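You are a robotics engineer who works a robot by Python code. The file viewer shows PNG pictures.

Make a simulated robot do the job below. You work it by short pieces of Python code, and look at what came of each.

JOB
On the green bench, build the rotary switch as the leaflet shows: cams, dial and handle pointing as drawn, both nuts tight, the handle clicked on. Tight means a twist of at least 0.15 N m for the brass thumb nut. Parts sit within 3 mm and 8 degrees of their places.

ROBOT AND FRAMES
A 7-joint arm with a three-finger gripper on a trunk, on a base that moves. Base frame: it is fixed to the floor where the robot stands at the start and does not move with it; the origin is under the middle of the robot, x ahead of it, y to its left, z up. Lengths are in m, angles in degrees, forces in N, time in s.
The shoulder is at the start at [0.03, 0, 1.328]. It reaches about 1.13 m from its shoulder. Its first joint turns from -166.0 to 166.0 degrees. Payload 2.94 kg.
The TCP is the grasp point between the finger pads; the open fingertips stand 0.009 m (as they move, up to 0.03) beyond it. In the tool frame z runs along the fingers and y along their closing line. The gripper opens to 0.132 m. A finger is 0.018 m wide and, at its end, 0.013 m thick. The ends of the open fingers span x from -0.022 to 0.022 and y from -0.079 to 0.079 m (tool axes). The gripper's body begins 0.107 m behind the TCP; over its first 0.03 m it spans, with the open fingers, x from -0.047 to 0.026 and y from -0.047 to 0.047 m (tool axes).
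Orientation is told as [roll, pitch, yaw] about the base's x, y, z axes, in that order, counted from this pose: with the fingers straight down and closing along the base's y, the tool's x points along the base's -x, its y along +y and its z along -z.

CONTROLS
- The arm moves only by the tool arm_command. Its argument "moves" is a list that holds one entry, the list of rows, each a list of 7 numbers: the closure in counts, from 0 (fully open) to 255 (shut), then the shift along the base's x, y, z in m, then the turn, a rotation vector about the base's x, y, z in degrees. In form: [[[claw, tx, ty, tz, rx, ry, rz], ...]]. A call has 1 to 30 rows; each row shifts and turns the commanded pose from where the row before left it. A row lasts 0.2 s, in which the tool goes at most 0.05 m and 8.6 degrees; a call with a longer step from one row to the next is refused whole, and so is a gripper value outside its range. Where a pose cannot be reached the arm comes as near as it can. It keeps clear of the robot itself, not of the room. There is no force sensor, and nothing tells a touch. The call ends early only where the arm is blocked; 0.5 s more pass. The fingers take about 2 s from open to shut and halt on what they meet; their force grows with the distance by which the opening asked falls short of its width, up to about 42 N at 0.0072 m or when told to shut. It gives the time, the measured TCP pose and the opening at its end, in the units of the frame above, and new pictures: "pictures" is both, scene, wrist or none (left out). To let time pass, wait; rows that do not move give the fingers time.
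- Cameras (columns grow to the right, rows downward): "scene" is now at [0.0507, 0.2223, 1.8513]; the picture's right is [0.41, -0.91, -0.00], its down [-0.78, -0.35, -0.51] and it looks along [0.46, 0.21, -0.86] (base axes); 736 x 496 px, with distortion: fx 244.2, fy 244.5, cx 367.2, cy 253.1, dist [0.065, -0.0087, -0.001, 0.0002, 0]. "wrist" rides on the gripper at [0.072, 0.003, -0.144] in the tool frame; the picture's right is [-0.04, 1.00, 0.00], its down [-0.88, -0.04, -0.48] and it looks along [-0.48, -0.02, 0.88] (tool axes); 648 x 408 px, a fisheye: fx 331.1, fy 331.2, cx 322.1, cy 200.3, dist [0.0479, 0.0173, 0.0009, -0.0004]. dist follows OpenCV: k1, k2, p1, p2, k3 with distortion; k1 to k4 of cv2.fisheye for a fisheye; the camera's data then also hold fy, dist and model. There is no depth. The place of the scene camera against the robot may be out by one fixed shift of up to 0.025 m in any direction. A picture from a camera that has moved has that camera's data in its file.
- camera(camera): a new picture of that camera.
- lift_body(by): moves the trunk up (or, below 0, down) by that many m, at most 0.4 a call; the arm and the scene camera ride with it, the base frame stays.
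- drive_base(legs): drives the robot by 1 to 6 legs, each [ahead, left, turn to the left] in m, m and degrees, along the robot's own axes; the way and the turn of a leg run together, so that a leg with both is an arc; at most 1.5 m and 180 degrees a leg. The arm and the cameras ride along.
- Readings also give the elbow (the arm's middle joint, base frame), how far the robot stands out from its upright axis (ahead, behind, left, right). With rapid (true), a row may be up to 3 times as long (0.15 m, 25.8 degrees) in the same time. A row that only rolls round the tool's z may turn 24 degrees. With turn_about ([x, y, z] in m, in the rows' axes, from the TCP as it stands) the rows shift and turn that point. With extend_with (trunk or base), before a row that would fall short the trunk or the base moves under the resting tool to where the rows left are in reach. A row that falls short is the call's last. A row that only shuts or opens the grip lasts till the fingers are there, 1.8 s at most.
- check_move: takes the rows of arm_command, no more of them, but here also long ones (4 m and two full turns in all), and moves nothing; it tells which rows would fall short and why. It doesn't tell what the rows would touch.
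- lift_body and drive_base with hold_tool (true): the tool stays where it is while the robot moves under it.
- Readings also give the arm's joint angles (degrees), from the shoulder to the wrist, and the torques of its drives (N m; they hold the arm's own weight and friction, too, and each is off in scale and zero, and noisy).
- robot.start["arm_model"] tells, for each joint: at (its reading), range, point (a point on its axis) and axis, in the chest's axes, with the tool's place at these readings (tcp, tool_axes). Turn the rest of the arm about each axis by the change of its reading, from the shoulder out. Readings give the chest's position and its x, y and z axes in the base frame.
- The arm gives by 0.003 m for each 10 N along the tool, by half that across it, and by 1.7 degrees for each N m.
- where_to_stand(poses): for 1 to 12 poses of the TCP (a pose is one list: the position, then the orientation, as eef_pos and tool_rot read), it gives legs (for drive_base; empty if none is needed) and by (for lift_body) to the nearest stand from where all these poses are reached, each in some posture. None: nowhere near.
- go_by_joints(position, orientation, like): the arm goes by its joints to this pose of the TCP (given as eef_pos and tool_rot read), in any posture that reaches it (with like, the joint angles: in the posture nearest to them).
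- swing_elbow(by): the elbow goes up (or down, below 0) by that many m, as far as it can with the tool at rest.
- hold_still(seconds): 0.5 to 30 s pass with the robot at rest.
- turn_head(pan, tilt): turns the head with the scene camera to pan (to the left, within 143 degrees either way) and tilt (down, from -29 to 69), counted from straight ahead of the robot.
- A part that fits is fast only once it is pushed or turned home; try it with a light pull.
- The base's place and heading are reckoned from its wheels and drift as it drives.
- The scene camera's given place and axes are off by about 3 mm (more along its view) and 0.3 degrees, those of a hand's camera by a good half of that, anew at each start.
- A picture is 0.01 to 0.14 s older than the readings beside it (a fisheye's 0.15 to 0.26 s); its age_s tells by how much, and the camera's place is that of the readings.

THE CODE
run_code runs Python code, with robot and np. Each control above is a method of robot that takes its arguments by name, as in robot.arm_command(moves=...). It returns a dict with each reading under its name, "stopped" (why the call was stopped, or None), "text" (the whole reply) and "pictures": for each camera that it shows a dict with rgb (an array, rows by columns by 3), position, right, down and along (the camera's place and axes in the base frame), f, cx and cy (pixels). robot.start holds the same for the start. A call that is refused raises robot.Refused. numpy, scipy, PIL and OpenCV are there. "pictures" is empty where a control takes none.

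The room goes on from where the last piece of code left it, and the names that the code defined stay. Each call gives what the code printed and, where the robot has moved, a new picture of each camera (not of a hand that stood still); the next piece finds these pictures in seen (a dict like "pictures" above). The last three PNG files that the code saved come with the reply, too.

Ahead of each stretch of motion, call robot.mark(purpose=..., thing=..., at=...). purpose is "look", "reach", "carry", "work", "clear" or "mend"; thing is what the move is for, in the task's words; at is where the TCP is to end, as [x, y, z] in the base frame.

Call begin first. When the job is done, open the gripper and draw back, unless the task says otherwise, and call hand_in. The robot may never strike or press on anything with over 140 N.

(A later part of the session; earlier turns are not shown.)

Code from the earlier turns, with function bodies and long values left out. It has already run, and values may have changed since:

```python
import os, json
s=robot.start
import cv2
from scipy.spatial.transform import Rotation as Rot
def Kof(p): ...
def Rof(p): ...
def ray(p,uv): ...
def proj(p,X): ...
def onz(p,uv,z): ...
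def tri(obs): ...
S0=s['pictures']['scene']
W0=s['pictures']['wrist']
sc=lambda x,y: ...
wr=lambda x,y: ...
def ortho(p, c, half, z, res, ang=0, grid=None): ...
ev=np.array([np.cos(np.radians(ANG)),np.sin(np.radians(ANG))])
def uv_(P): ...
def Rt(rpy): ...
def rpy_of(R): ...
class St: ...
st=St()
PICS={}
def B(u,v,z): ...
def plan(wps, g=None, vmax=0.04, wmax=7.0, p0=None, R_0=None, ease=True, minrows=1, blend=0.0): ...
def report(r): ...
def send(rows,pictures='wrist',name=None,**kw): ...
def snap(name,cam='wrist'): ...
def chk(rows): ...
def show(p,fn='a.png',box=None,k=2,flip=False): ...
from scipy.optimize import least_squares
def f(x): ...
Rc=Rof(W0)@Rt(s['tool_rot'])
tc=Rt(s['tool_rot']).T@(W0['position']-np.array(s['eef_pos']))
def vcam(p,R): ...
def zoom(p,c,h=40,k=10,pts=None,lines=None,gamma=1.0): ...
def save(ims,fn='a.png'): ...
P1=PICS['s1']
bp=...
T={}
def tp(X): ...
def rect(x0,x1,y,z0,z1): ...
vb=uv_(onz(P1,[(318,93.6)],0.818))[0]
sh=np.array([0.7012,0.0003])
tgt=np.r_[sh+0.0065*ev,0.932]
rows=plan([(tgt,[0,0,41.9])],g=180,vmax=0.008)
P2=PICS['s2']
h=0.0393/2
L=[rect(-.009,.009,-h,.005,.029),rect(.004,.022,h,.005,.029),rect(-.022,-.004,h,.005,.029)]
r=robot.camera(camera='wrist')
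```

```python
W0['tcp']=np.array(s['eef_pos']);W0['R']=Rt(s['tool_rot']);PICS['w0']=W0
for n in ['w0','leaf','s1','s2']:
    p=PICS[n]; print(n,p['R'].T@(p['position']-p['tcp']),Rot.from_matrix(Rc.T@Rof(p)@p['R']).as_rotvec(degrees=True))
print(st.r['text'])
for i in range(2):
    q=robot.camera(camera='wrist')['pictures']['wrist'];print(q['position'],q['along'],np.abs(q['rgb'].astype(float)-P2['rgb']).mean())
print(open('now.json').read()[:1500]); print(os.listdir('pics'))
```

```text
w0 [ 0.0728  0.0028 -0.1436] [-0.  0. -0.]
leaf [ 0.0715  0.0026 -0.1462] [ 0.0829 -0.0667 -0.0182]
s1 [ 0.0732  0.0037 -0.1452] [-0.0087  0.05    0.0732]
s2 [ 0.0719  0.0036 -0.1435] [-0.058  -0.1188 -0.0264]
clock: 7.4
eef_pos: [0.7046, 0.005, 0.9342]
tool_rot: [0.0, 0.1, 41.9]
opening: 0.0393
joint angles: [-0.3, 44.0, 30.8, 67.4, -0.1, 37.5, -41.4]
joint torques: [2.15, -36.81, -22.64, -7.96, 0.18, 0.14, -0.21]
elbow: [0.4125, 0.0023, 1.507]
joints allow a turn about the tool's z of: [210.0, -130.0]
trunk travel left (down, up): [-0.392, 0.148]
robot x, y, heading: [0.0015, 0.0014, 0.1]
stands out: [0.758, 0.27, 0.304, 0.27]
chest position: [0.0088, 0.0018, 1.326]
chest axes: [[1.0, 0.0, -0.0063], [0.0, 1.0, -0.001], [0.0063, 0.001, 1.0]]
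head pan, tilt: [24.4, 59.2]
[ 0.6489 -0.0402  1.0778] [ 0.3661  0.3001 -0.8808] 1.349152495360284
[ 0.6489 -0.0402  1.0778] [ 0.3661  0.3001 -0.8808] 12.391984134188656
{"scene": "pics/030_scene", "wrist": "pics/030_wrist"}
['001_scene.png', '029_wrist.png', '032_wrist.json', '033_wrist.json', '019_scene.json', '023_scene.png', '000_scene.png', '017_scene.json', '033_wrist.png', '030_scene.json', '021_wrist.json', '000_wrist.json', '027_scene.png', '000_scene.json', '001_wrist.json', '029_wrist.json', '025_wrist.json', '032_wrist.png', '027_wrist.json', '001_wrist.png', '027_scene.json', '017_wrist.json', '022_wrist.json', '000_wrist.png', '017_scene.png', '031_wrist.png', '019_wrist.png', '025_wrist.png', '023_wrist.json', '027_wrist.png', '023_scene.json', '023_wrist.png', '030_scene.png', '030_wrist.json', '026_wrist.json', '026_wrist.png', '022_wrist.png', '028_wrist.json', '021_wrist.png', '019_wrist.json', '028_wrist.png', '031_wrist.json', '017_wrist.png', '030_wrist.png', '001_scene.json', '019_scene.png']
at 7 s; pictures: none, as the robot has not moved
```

```python
import time
Rc=Rot.from_matrix([Rof(PICS[n])@PICS[n]['R'] for n in ['w0','leaf','s1','s2']]).mean().as_matrix()
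tc0=np.array([0.0722,0.0031,-0.1444])
o1=np.array([(193,175.3),(199.5,205.5),(449.3,140.7),(445.7,173.2),(443.3,187.5),(439.7,215.8)])
o2=np.array([(283.5,155.5),(286.7,184.5),(354,130.5),(354,161),(354,174),(354,201.5)])
def tips(h,z): return np.array([[.009,-h,z],[-.009,-h,z],[.022,h,z],[.004,h,z],[-.004,h,z],[-.022,h,z]])
def f(x):
    global tc
    tc=tc0+x[:3]
    return np.r_[(tp(tips(.06595,.009))-o1).ravel(),(tp(tips(.01965,x[3]))-o2).ravel()]
o=least_squares(f,[0,0,0,.029]);f(o.x);print(o.x,o.fun.round(1),tc)
dtc=o.x[:3].copy()
from scipy.ndimage import map_coordinates, gaussian_filter
def fix(p):
    # camera pose: mean of the stated camera pose and the one from the TCP reading, plus calibrated offset
    if p.get('fixed'): return p
    Rtool=Rot.from_matrix([Rc.T@Rof(p),p['R'].T]).mean().as_matrix().T
    pos=0.5*(p['position']+p['tcp']+p['R']@tc0)+Rtool@dtc
    p['raw']=(p['position'].copy(),Rof(p)); p['position']=pos; p['right'],p['down'],p['along']=Rc@Rtool.T
    p['Rt']=Rtool; p['T']=pos-Rtool@tc; p['fixed']=True
    return p
for n in PICS: fix(PICS[n])
def snap(name,n=3):
    ps=[robot.camera(camera='wrist')['pictures']['wrist'] for i in range(n)]
    p=ps[0]; p['rgb']=np.mean([q['rgb'] for q in ps],0).round().astype(np.uint8)
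    p['tcp']=st.mp.copy(); p['R']=st.mR.copy(); p['cmd']=st.p.copy(); p['cmdR']=st.R.copy(); p['open']=st.r['opening']; PICS[name]=fix(p); return p
def Rz(a): a=np.radians(a); return np.array([[np.cos(a),-np.sin(a),0],[np.sin(a),np.cos(a),0],[0,0,1]])
def seg(a,b,n=None,trim=0.08):
    a=np.array(a,float);b=np.array(b,float); n=n or 12
    t=np.linspace(trim,1-trim,n)[:,None]; return np.stack([a+(b-a)*t,a+(b-a)*(t+1e-3)],1)
def arc(c,r,a0=0,a1=360,n=24):
    t=np.radians(np.linspace(a0,a1,n,endpoint=(a1-a0)<360)); F=lambda t:np.array(c)+r*np.c_[np.cos(t),np.sin(t),0*t]
    return np.stack([F(t),F(t+1e-3)],1)
def poly(P,n=12,closed=True,trim=0.08,skip=()):
    P=np.array(P,float); return np.concatenate([seg(P[i],P[(i+1)%len(P)],n,trim) for i in range(len(P)-(0 if closed else 1)) if i not in skip])
def sq(h,z,hy=None):
    hy=hy or h; return [[-h,-hy,z],[h,-hy,z],[h,hy,z],[-h,hy,z]]
def edges_in(p,E,rng,mask=None,ming=4):
    if 'f32' not in p: p['f32']=[gaussian_filter(((p['rgb'][...,c]/255.)).astype(np.float32)*255,0.5) for c in range(3)]
    a=proj(p,E[:,0]);b=proj(p,E[:,1]);t=b-a;t/=np.linalg.norm(t,axis=1,keepdims=True)+1e-12;n=np.c_[-t[:,1],t[:,0]]
    ss=np.arange(-rng-1,rng+1.01,0.25); g=0
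    for c in range(3):
        v=0
        for dt in (-1,0,1):
            Q=a[:,None]+n[:,None]*ss[None,:,None]+t[:,None]*dt
            v=v+map_coordinates(p['f32'][c],[Q[...,1],Q[...,0]],order=1,mode='nearest')/3
        g=g+(v[:,4:]-v[:,:-4])**2
    g=np.sqrt(g/3); s2=ss[2:-2]
    g=gaussian_filter(g,(0,1.0))
    lm=np.zeros_like(g,bool); lm[:,1:-1]=(g[:,1:-1]>=g[:,:-2])&(g[:,1:-1]>=g[:,2:])
    sc_=np.where(lm,g*np.exp(-0.5*(s2/(rng*0.9))**2),0); i=np.clip(sc_.argmax(1),1,g.shape[1]-2); k=np.arange(len(i))
    den=g[k,i-1]-2*g[k,i]+g[k,i+1]; d=s2[i]+0.25*np.clip(0.5*(g[k,i-1]-g[k,i+1])/np.where(np.abs(den)<1e-9,-1e-9,den),-1,1)
    ok=(sc_.max(1)>0)&(g[k,i]>ming)&(a[:,0]>2)&(a[:,0]<645)&(a[:,1]>2)&(a[:,1]<405)
    if mask is not None: ok&=~mask[np.clip(a[:,1].astype(int),0,407),np.clip(a[:,0].astype(int),0,647)]
    return a+n*d[:,None],n,ok
def efit(model,x0,sig,rngs=(4,3,2,1.5),masks=None,verbose=True,ming=4):
    # model(x)-> list of (picture, edge samples in the picture's world frame)
    x0=np.array(x0,float);sig=np.array(sig,float);z=np.zeros(len(x0))
    for rng in rngs:
        M=model(x0+z*sig); O=[edges_in(p,E,rng,None if masks is None else masks[i],ming) for i,(p,E) in enumerate(M)]
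        def res(z):
            r=np.concatenate([(((proj(p,E[:,0])-q)*n).sum(1))[ok] for (p,E),(q,n,ok) in zip(model(x0+z*sig),O)])
            c=max(0.5,rng/4); r=np.sign(r)*c*np.sqrt(np.log1p((r/c)**2))
            return np.r_[r/0.5,z]
        o=least_squares(res,z,diff_step=None,x_scale=1.0,jac='3-point'); z=o.x
    x=x0+z*sig; sd=np.sqrt(np.diag(np.linalg.inv(o.jac.T@o.jac)))*sig
    r=o.fun[:-len(z)]*0.5
    if verbose: print('fit',x,'sd',sd,'n',len(r),'med px',np.median(np.abs(r)).round(2))
    return x
def over(p,E,k=8,pad=12,gamma=0.8,extra=None):
    a=proj(p,E[:,0]); a=a[(a[:,0]>0)&(a[:,0]<648)&(a[:,1]>0)&(a[:,1]<408)]; lo=a.min(0)-pad;hi=a.max(0)+pad
    k=max(2,min(k,int(1500/(hi-lo)[0]),int(1000/(hi-lo)[1])))
    b=proj(p,E[:,1]);a=proj(p,E[:,0]);t=b-a;t/=np.linalg.norm(t,axis=1,keepdims=True)+1e-12
    return zoom(p,(lo+hi)/2,(hi-lo)/2,k,lines=[np.array([u-0.5*w,u+0.5*w]) for u,w in zip(a,t)],gamma=gamma,pts=None if extra is None else proj(p,extra))
def place(E,c,ang): # part frame: x to the right (u), y away (v); ang = direction of its y axis
    return np.array(E)@Rz(ang-90).T+np.array(c)
def shifted(p,d,w=None):
    q=dict(p); q['position']=p['position']+d
    if w is not None: q['right'],q['down'],q['along']=Rof(p)@Rot.from_rotvec(w,degrees=True).as_matrix().T
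    return q
for n in PICS:
    p=PICS[n]; p['f32']=[gaussian_filter(p['rgb'][...,c].astype(np.float32),0.5) for c in range(3)]
for k,(a,b) in bp.items():
    X,e=tri([(P1,a),(W0,b)]);T[k]=X;print(k,X,uv_(X),e)
# shaft block and shaft
def mdl(x):
    c=[x[0],x[1],0]
    E=np.concatenate([poly(sq(x[3],x[4]),10,skip=(2,)),seg([-x[3],x[3],x[4]],[-.007,x[3],x[4]],5),seg([x[3],x[3],x[4]],[.007,x[3],x[4]],5),seg([-x[3],-x[3],x[5]],[x[3],-x[3],x[5]],8)])
    E=place(E,c,x[2]); return [(P1,E),(shifted(P2,x[6:9]),E)]
x=efit(mdl,[0.700,0.001,42,0.017,0.84,0.818,0,0,0],[.005,.005,3,.002,.004,.002,.001,.001,.001])
save([over(p,E) for p,E in mdl(x)])
P2s=shifted(P2,x[6:9])
for z in (0.905,0.91,0.915,0.92): print(z,uv_(onz(P1,[(317.3,148.7)],z)),uv_(onz(P2s,[(317.6,165.4)],z)),uv_(x[:2]),np.linalg.norm(np.diff(onz(P2s,[(310.2,156),(324.6,156)],z-0.002),axis=0)))
print('tcp',uv_(P2['T']+x[6:9]),P2['T']+x[6:9],st.p)
```

```text
[0.0011 0.0014 0.0014 0.0299] [-0.2 -0.2  0.3 -0.4 -0.   0.  -0.3  0.4  0.3 -0.2 -0.2  0.5  0.1  0.1 -0.2  0.1 -0.1 -0.4  0.1 -0.   0.1 -0.   0.1  0.1] [ 0.0733  0.0045 -0.143 ]
plNR [0.5495 0.055  0.8229] [0.326  0.4457] [0.0007, 0.0007]
plFR [0.5993 0.1007 0.8222] [0.3253 0.5133] [0.0001, 0.0001]
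plNL [0.4794 0.1335 0.8195] [0.2208 0.4459] [0.0003, 0.0003]
topNR [0.5373 0.0727 0.8416] [0.3047 0.4485] [0.0005, 0.0005]
topNL [0.4955 0.1185 0.8416] [0.2427 0.448 ] [0.0011, 0.0011]
topFL [0.5418 0.161  0.8419] [0.242  0.5108] [0.0005, 0.0005]
topFR [0.5837 0.1136 0.8431] [0.3052 0.5104] [0.0009, 0.0009]
hole [0.5393 0.1168 0.842 ] [0.2732 0.4794] [0.0005, 0.0005]
rodNL [0.5048 0.1191 0.9166] [0.2485 0.4552] [0.0004, 0.0004]
rodFR [0.5747 0.1154 0.9166] [0.2979 0.5048] [0.0005, 0.0005]
scrNR [0.5512 0.0679 0.8216] [0.3176 0.4556] [0.0008, 0.0008]
scrFR [0.5865 0.0998 0.8218] [0.3174 0.5032] [0.0004, 0.0004]
fit [ 0.6989 -0.0004 41.7542  0.0166  0.8419  0.8173 -0.0012 -0.0005  0.0002] sd [0.0004 0.0003 0.2858 0.0001 0.0017 0.0018 0.0002 0.0002 0.0008] n 96 med px 0.21
0.905 [[0.4667 0.5238]] [[0.4672 0.5239]] [0.467 0.52 ] 0.008060979849094017
0.91 [[0.4667 0.522 ]] [[0.4671 0.5219]] [0.467 0.52 ] 0.007829435084843165
0.915 [[0.4666 0.5202]] [[0.4669 0.5199]] [0.467 0.52 ] 0.0075978903205922545
0.92 [[0.4665 0.5184]] [[0.4668 0.5178]] [0.467 0.52 ] 0.007366345556341474
tcp [0.4663 0.5266] [0.7034 0.0046 0.9339] [0.706  0.0046 0.932 ]
at 7 s; pictures: a.png
```

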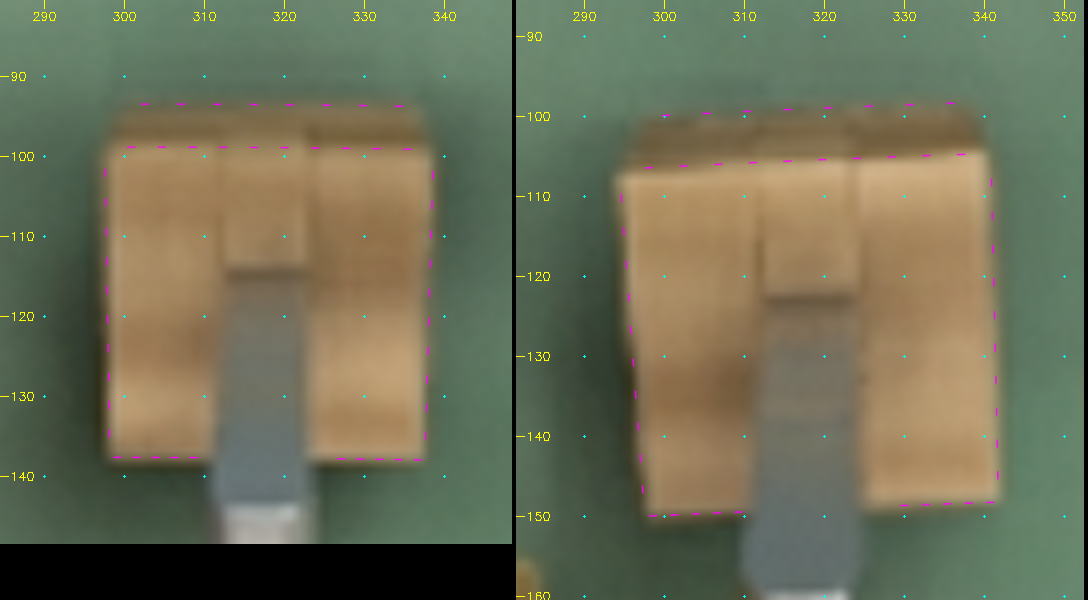

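```python
def cnt(w): return int(round(np.clip(255*(1-w/0.1325),0,255)))
tgt=st.p+B(0.0006,0,-0.009)
robot.mark(purpose='reach',thing='shaft',at=list(map(float,tgt)))
rows=plan([(tgt,)],g=cnt(0.02),vmax=0.005)+[[255,0,0,0,0,0,0]]
send(rows,pictures=None,name='s3')
show(PICS['s3'],'a.png',k=2.4,flip=True)
```

```text
t 9.2 pos [0.7066, 0.0035, 0.9233] rot [0.0, -0.1, 41.8] open 0.0082 err mm [ 0.2 -0.7  0.3] stopped None
   q [-0.2, 45.0, 30.9, 66.8, 0.2, 36.8, -41.8] tq [2.43, -36.41, -23.5, -9.07, 0.07, 0.02, -0.21]
at 9 s; pictures: scene, wrist, a.png
```

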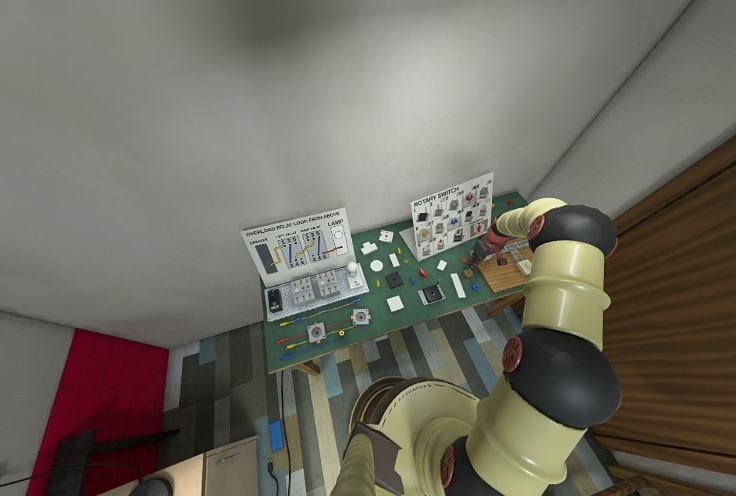

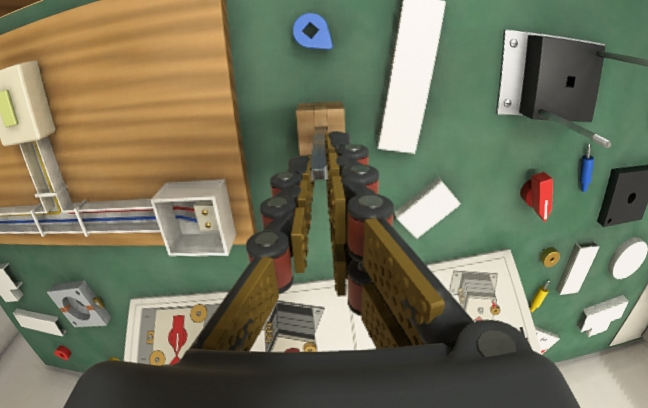

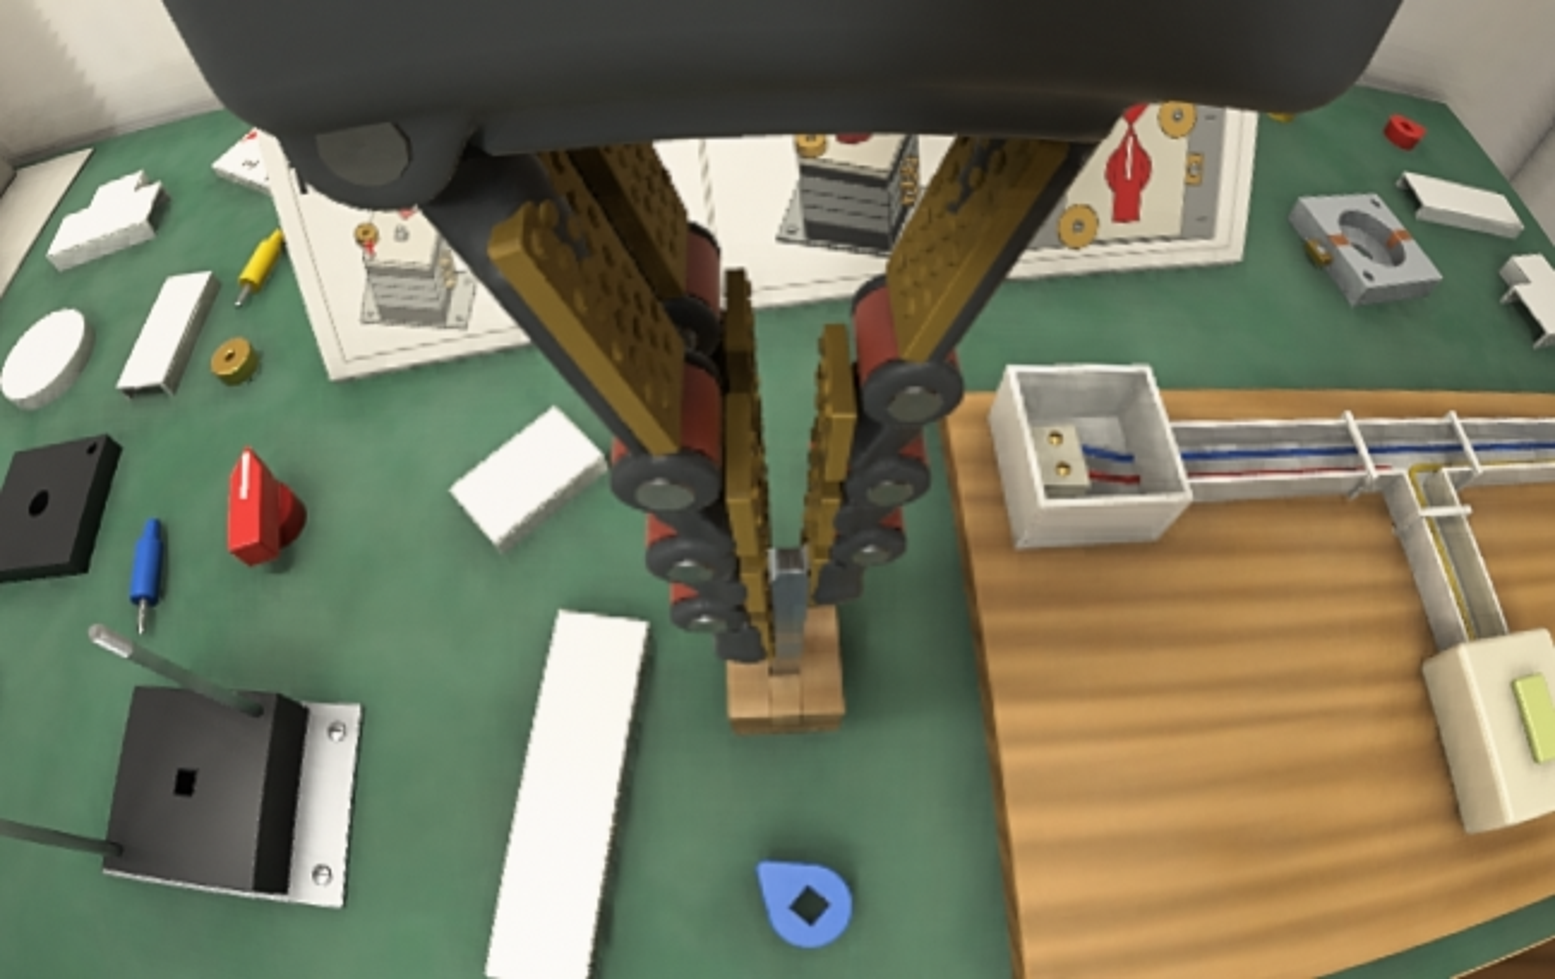

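```python
P3=PICS['s3']
for p in (P3,): p['f32']=[gaussian_filter(p['rgb'][...,c].astype(np.float32),0.5) for c in range(3)]
def rodsil(p,c,r,z0,z1,n=8):
    d=np.array(c[:2])-p['position'][:2]; d/=np.linalg.norm(d); m=np.array([-d[1],d[0]])*r
    return np.concatenate([seg(np.r_[c[:2]+sg*m,z0],np.r_[c[:2]+sg*m,z1],n) for sg in (1,-1)])
def mdl(x):
    c=[x[0],x[1],0];h=x[3];zt=x[4];zp=x[5];hh=x[6]
    E=np.concatenate([poly(sq(h,zt),12),poly(sq(hh,zt),3,trim=0.25),seg([h,-h,zp],[h,h,zp]),seg([x[7],-x[8],zp],[x[7],x[8],zp]),seg([x[7],-x[8],zp],[0,-x[8],zp])])
    E=place(E,c,x[2]); out=[]
    rods=place([[x[9],x[9],0],[-x[9],-x[9],0]],c,x[2])
    for i,p in enumerate([P1,P2,P3,W0]):
        q=shifted(p,x[11+6*i:14+6*i],x[14+6*i:17+6*i])
        out.append((q,np.concatenate([E]+[rodsil(q,r,x[10],zt+.005,0.914) for r in rods])))
    return out
x=efit(mdl,[0.5393,0.1168,42,0.031,0.842,0.8215,0.0043,0.052,0.034,0.025,0.0025]+[0]*24,[.005,.005,3,.002,.004,.004,.001,.003,.003,.002,.001]+([.0008]*3+[.07]*3)*4,rngs=(2.5,2,1.5,1.2))
M=mdl(x)
save([over(p,E,6) for p,E in M[:2]],'a.png');save([over(p,E,6) for p,E in M[2:]],'b.png')
for i,p in enumerate([P1,P2,P3]): print(p['T']+x[11+6*i:14+6*i])
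print(st.p)
xb=x.copy()
```

```text
fit [ 0.5398  0.1174 42.1729  0.0316  0.8418  0.8212  0.0042  0.052   0.0339  0.0249  0.0023  0.0005 -0.0004  0.0002  0.0591 -0.059   0.0616  0.0004  0.
 -0.0002 -0.0104  0.0268 -0.0504 -0.0008 -0.0002 -0.0002 -0.0349  0.0558 -0.01   -0.0001  0.0005  0.0002  0.031  -0.0119  0.0164] sd [0.0005 0.0008 0.1066 0.0001 0.0011 0.0012 0.0001 0.0002 0.0002 0.0001 0.     0.0005 0.0005 0.0006 0.0624 0.0611 0.0637 0.0005 0.0005 0.0005 0.062  0.0607
 0.0631 0.0005 0.0005 0.0005 0.0623 0.061  0.063  0.0007 0.0006 0.0007 0.0575 0.0616 0.065 ] n 479 med px 0.13
[0.7014 0.0037 0.967 ]
[0.7049 0.0051 0.9335]
[0.7055 0.0035 0.9238]
[0.7064 0.0042 0.923 ]
at 9 s; pictures: b.png
```

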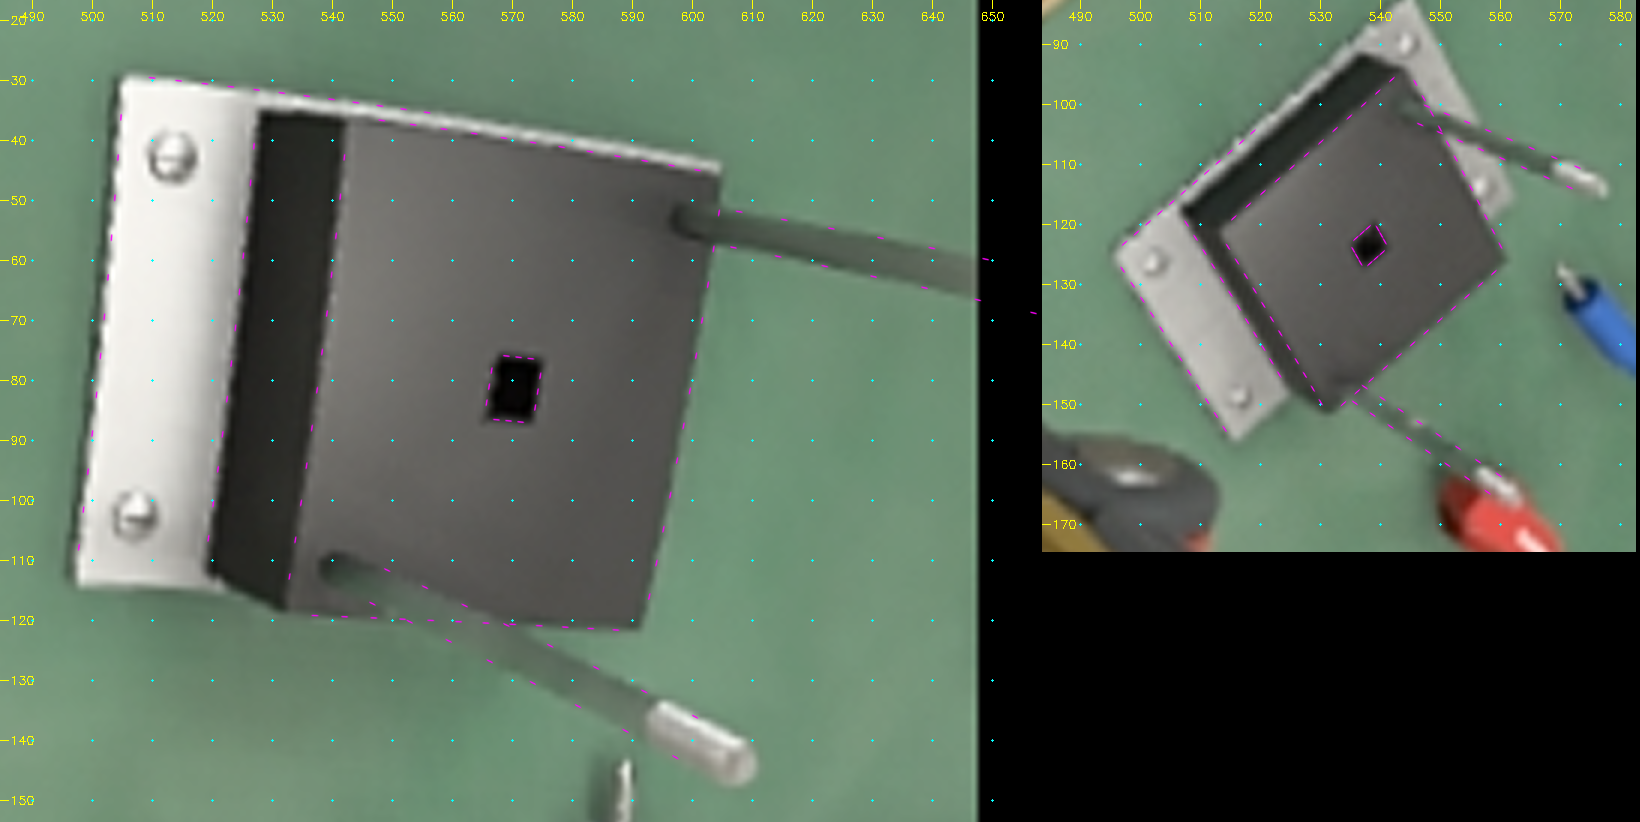

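```python
BC=np.array([0.5398,0.1174]); BA=42.0; ZB=0.8418
up=st.p+[0,0,0.045]
tgt=np.r_[BC+0.0066*ev,st.p[2]+0.032]
robot.mark(purpose='carry',thing='shaft',at=list(map(float,np.r_[tgt[:2],0.926])))
rows=plan([(up,)],vmax=0.02)
rows+=plan([(np.r_[tgt[:2],up[2]],[0,0,42]),(tgt,)],p0=up,vmax=0.035,blend=0.3)
send(rows,pictures=None,name='s4')
show(PICS['s4'],'a.png',k=2.4,flip=True)
save(zoom(PICS['s4'],(320,125),(60,60),8,gamma=0.7),'b.png')
```

```text
t 12.1 pos [0.5445, 0.1208, 0.9565] rot [0.1, 0.2, 41.9] open 0.0 err mm [-0.2 -1.   1.5] stopped None
   q [-13.1, 24.5, 41.0, 90.2, 0.1, 24.2, -28.8] tq [2.28, -28.07, -19.83, -5.45, 0.16, 0.11, -0.18]
at 12 s; pictures: scene, wrist, a.png, b.png
```

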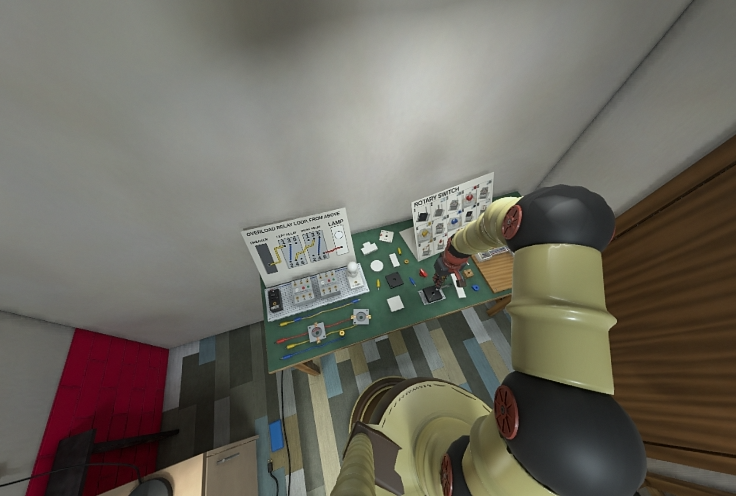

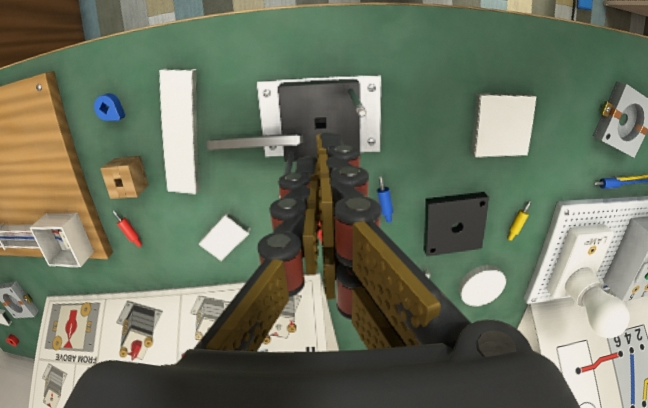

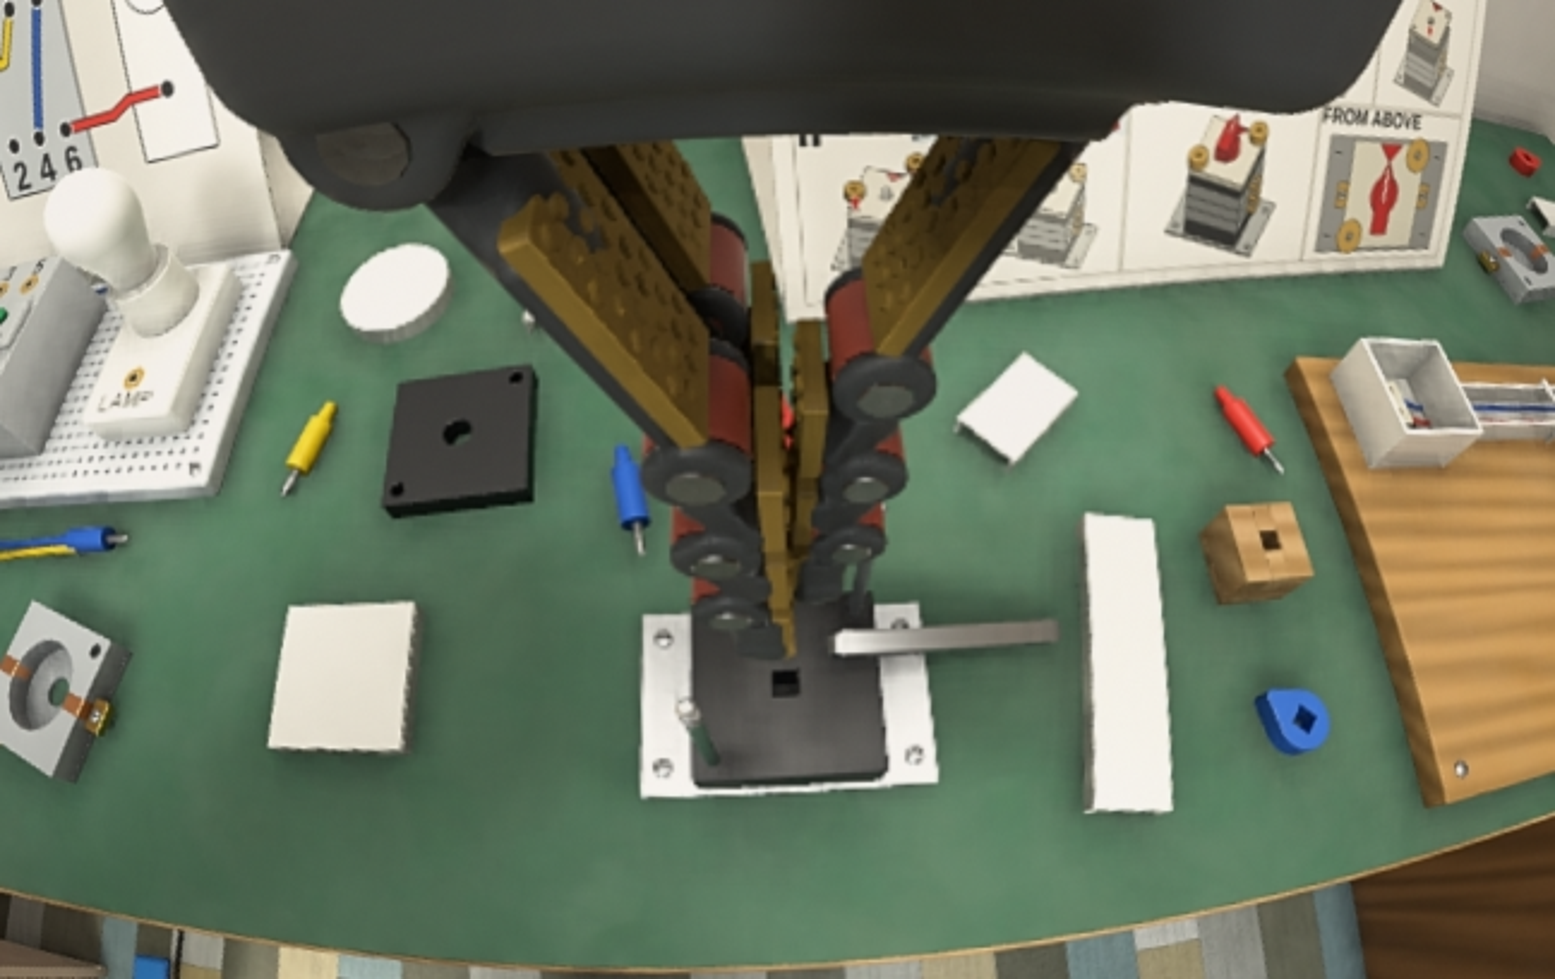

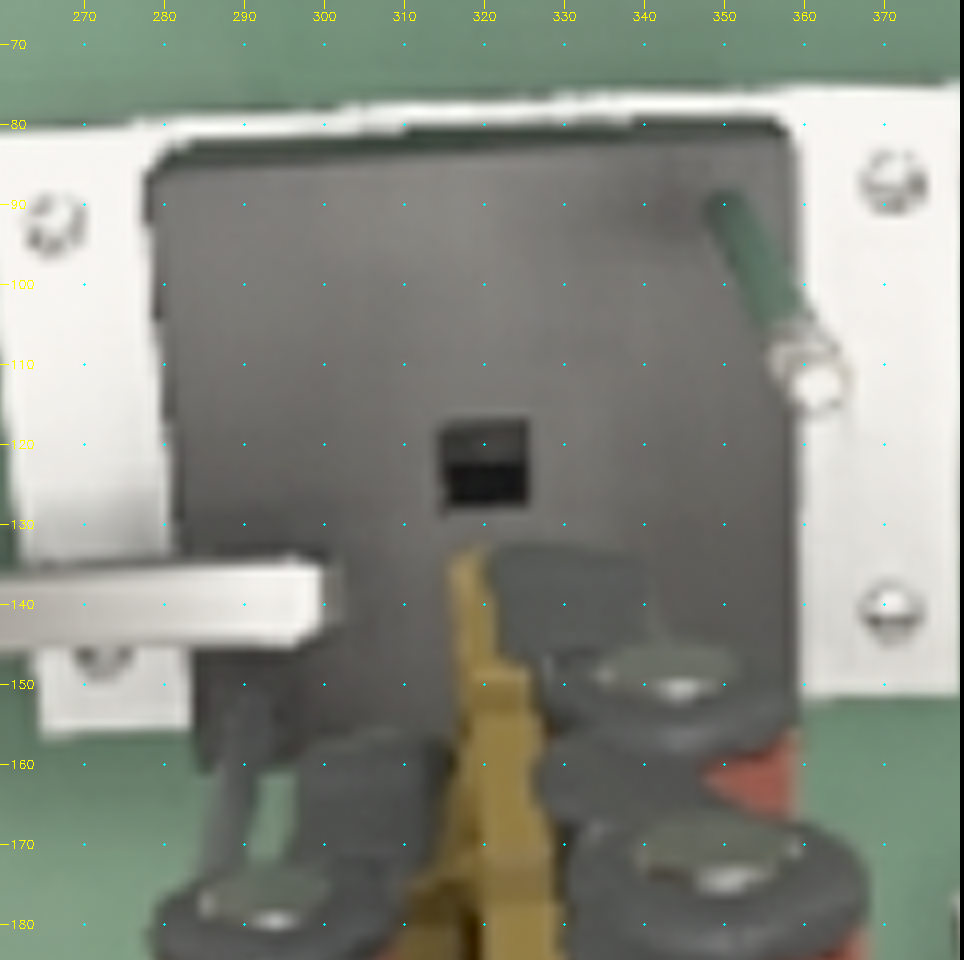

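```python
P4=PICS['s4']
save(zoom(P4,(255,142),(60,22),13,gamma=0.8),'a.png')
sp=robot.camera(camera='scene')['pictures']['scene']
save([zoom(sp,(445,290),(35,30),12),zoom(S0,(445,290),(35,30),12)],'b.png')
save([zoom(P3,(320,160),(30,35),12,gamma=0.7),zoom(P2,(318,150),(20,35),12,gamma=0.7)],'c.png')
```

```text
at 12 s; pictures: a.png, b.png, c.png
```

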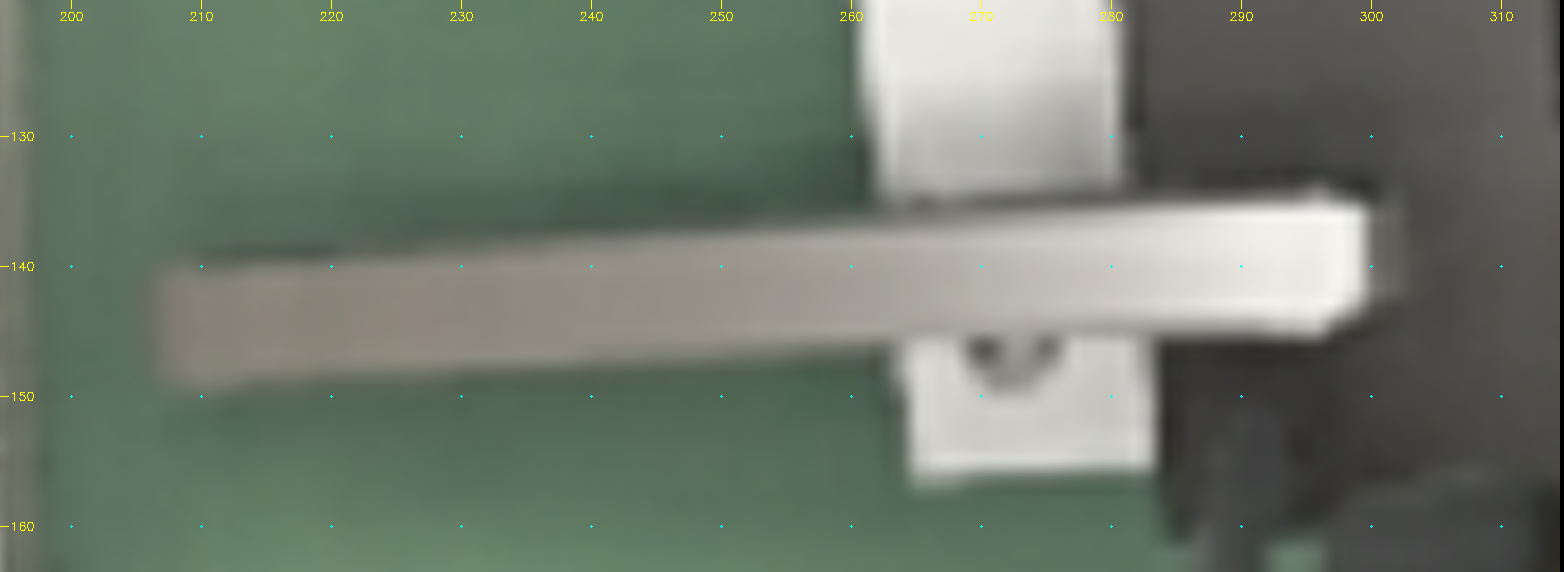

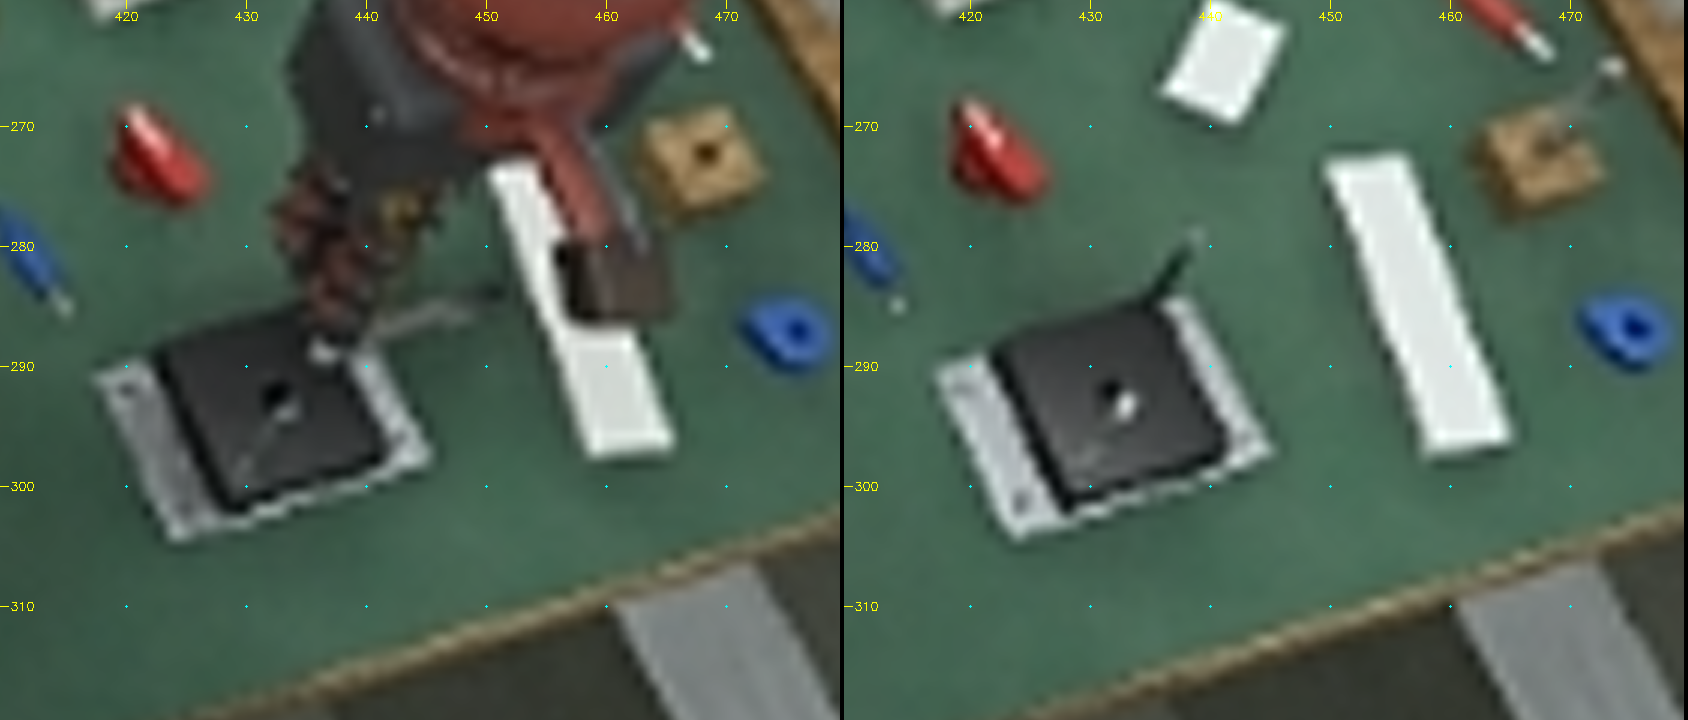

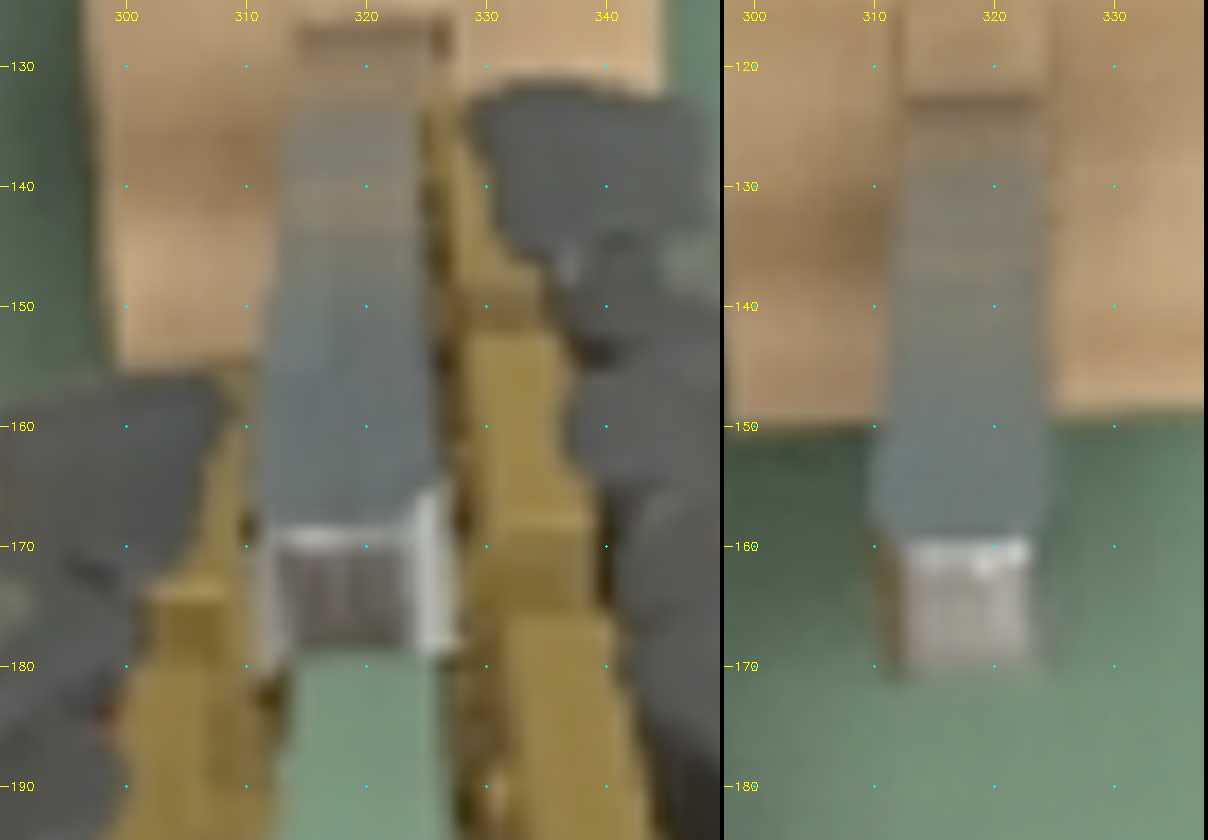

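```python
def baseE(c,ang,zt,parts='tph'):
    h=0.0316;zp=zt-0.0206;E=[]
    if 't' in parts: E.append(poly(sq(h,zt),14))
    if 'h' in parts: E.append(poly(sq(0.0042,zt),3,trim=0.25))
    if 'p' in parts: E.append(poly(sq(0.052,zp,0.0339),14))
    return place(np.concatenate(E),[c[0],c[1],0],ang)
def fmask(p,pad=3):
    # rough mask of the fingers and palm for the picture's opening
    h=p['open']/2; m=np.zeros((408,648),np.uint8); m[345:]=1
    zt=tipz(p['open'])
    def box(x0,x1,y0,y1,z0,z1):
        P=tp([[x,y,z] for x in (x0,x1) for y in (y0,y1) for z in (z0,z1)]); cv2.fillConvexPoly(m,cv2.convexHull(P.astype(np.int32)),1)
    for (x0,x1,sg) in [(-.01,.01,-1),(.003,.023,1),(-.023,-.003,1)]:
        box(x0,x1,sg*h,sg*(h+.014),zt-.02,zt+.0005); box(x0,x1,sg*h,sg*(h+.022),zt-.09,zt-.018)
        P=tp([[x,sg*y,z] for x in (x0,x1) for (y,z) in ((h,zt-.075),(h+.024,zt-.075),(.022,-.107),(.048,-.107))]); cv2.fillConvexPoly(m,cv2.convexHull(P.astype(np.int32)),1)
    return cv2.dilate(m,np.ones((2*pad+1,2*pad+1),np.uint8))>0
def tipz(w): return np.interp(w,[0,0.008,0.039,0.07,0.1,0.132],[0.027,0.028,0.0299,0.028,0.021,0.009])
P4['open']=0.0
m4=fmask(P4); m4b=m4.copy(); m4b[132:152,200:305]=True
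x=efit(lambda x:[(P4,baseE(x[:2],x[2],x[3]))],[*BC,42,ZB],[.003,.003,1,.002],masks=[m4b])
d4=np.r_[BC,ZB]-x[[0,1,3]]; P4s=shifted(P4,d4); print('shift',d4)
def shaftE(lo,hi,w):
    a=hi-lo;L=np.linalg.norm(a);a/=L; sv=np.cross([0,0,1],a);sv/=np.linalg.norm(sv); up=np.cross(a,sv)
    return np.concatenate([seg(lo+up*w+sv*w*sg,hi+up*w+sv*w*sg,25,0.06) for sg in (1,-1)]+[seg(e+up*(w-.001)-sv*w,e+up*(w-.001)+sv*w,4,0.25) for e in (lo,hi)])
for w in (0.004,):
  def ends(x):
    lo=B(x[0],x[1],0.8178+w*0.96); edge=uv_(BC)[0]+0.0316
    # underside touches the base's top edge
    t=np.arctan2(ZB-0.8178,x[0]-w*0.3-edge); hi=B(x[2],x[3],lo[2]+(x[0]-x[2])*np.tan(t)); return lo,hi,np.degrees(t)
  print(uv_(onz(P4s,[(206.5,144.5)],0.8255)),uv_(onz(P4s,[(299.5,139.5)],0.853)))
  x0=np.r_[uv_(onz(P4s,[(206.5,144.5)],0.8255))[0],uv_(onz(P4s,[(299.5,139.5)],0.853))[0],0.004]
  x=efit(lambda x:[(P4s,shaftE(*ends(x)[:2],x[4]))],x0,[.003]*4+[.001],rngs=(2,1.5,1.2))
  lo,hi,t=ends(x); print(uv_(lo),lo[2],uv_(hi),hi[2],t,np.linalg.norm(hi-lo),np.degrees(np.arctan2(*(lo-hi)[1::-1])))
save(over(P4s,np.concatenate([shaftE(lo,hi,x[4]),baseE(BC,42,ZB)])),'a.png')
SLO,SHI=lo,hi
save([zoom(P4,(124,178),(28,28),12,gamma=0.8),zoom(P3,(320,205),(80,80),5,gamma=0.6)],'b.png')
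def onplane_tool(uv,x): 
    q=vcam(np.zeros(3),np.eye(3)); d=ray(q,uv); return q['position']+d*((x-q['position'][0])/d[:,0])[:,None]
print(onplane_tool([(347,134),(369,152),(356,150),(380,174),(363,172),(393,207),(370,201)],0.022))
print(onplane_tool([(289,160),(270,181),(285,179),(260,207),(277,203),(246,245),(267,241)],0.009))
```

```text
fit [ 0.5409  0.1178 42.1295  0.8405] sd [0.0001 0.0001 0.1738 0.0005] n 82 med px 0.23
shift [-0.0011 -0.0004  0.0013]
[[0.3764 0.4977]] [[0.2895 0.4899]]
fit [0.3757 0.498  0.2884 0.4893 0.004 ] sd [0.0003 0.0001 0.0002 0.0002 0.0001] n 58 med px 0.18
[0.3757 0.498 ] 0.8216399999999999 [0.2884 0.4893] 0.8516579492077672 18.988499309956484 0.09267015096683777 -42.367973851668395
[[ 0.022   0.0154  0.0233]
 [ 0.022   0.0233 -0.0049]
 [ 0.022   0.0178 -0.0017]
 [ 0.022   0.0243 -0.0291]
 [ 0.022   0.0181 -0.0267]
 [ 0.022   0.0245 -0.0544]
 [ 0.022   0.0178 -0.05  ]]
[[ 0.009  -0.0159  0.0227]
 [ 0.009  -0.0226 -0.0032]
 [ 0.009  -0.0157 -0.0017]
 [ 0.009  -0.0233 -0.0278]
 [ 0.009  -0.0167 -0.025 ]
 [ 0.009  -0.0239 -0.0538]
 [ 0.009  -0.017  -0.0517]]
at 12 s; pictures: a.png, b.png
```

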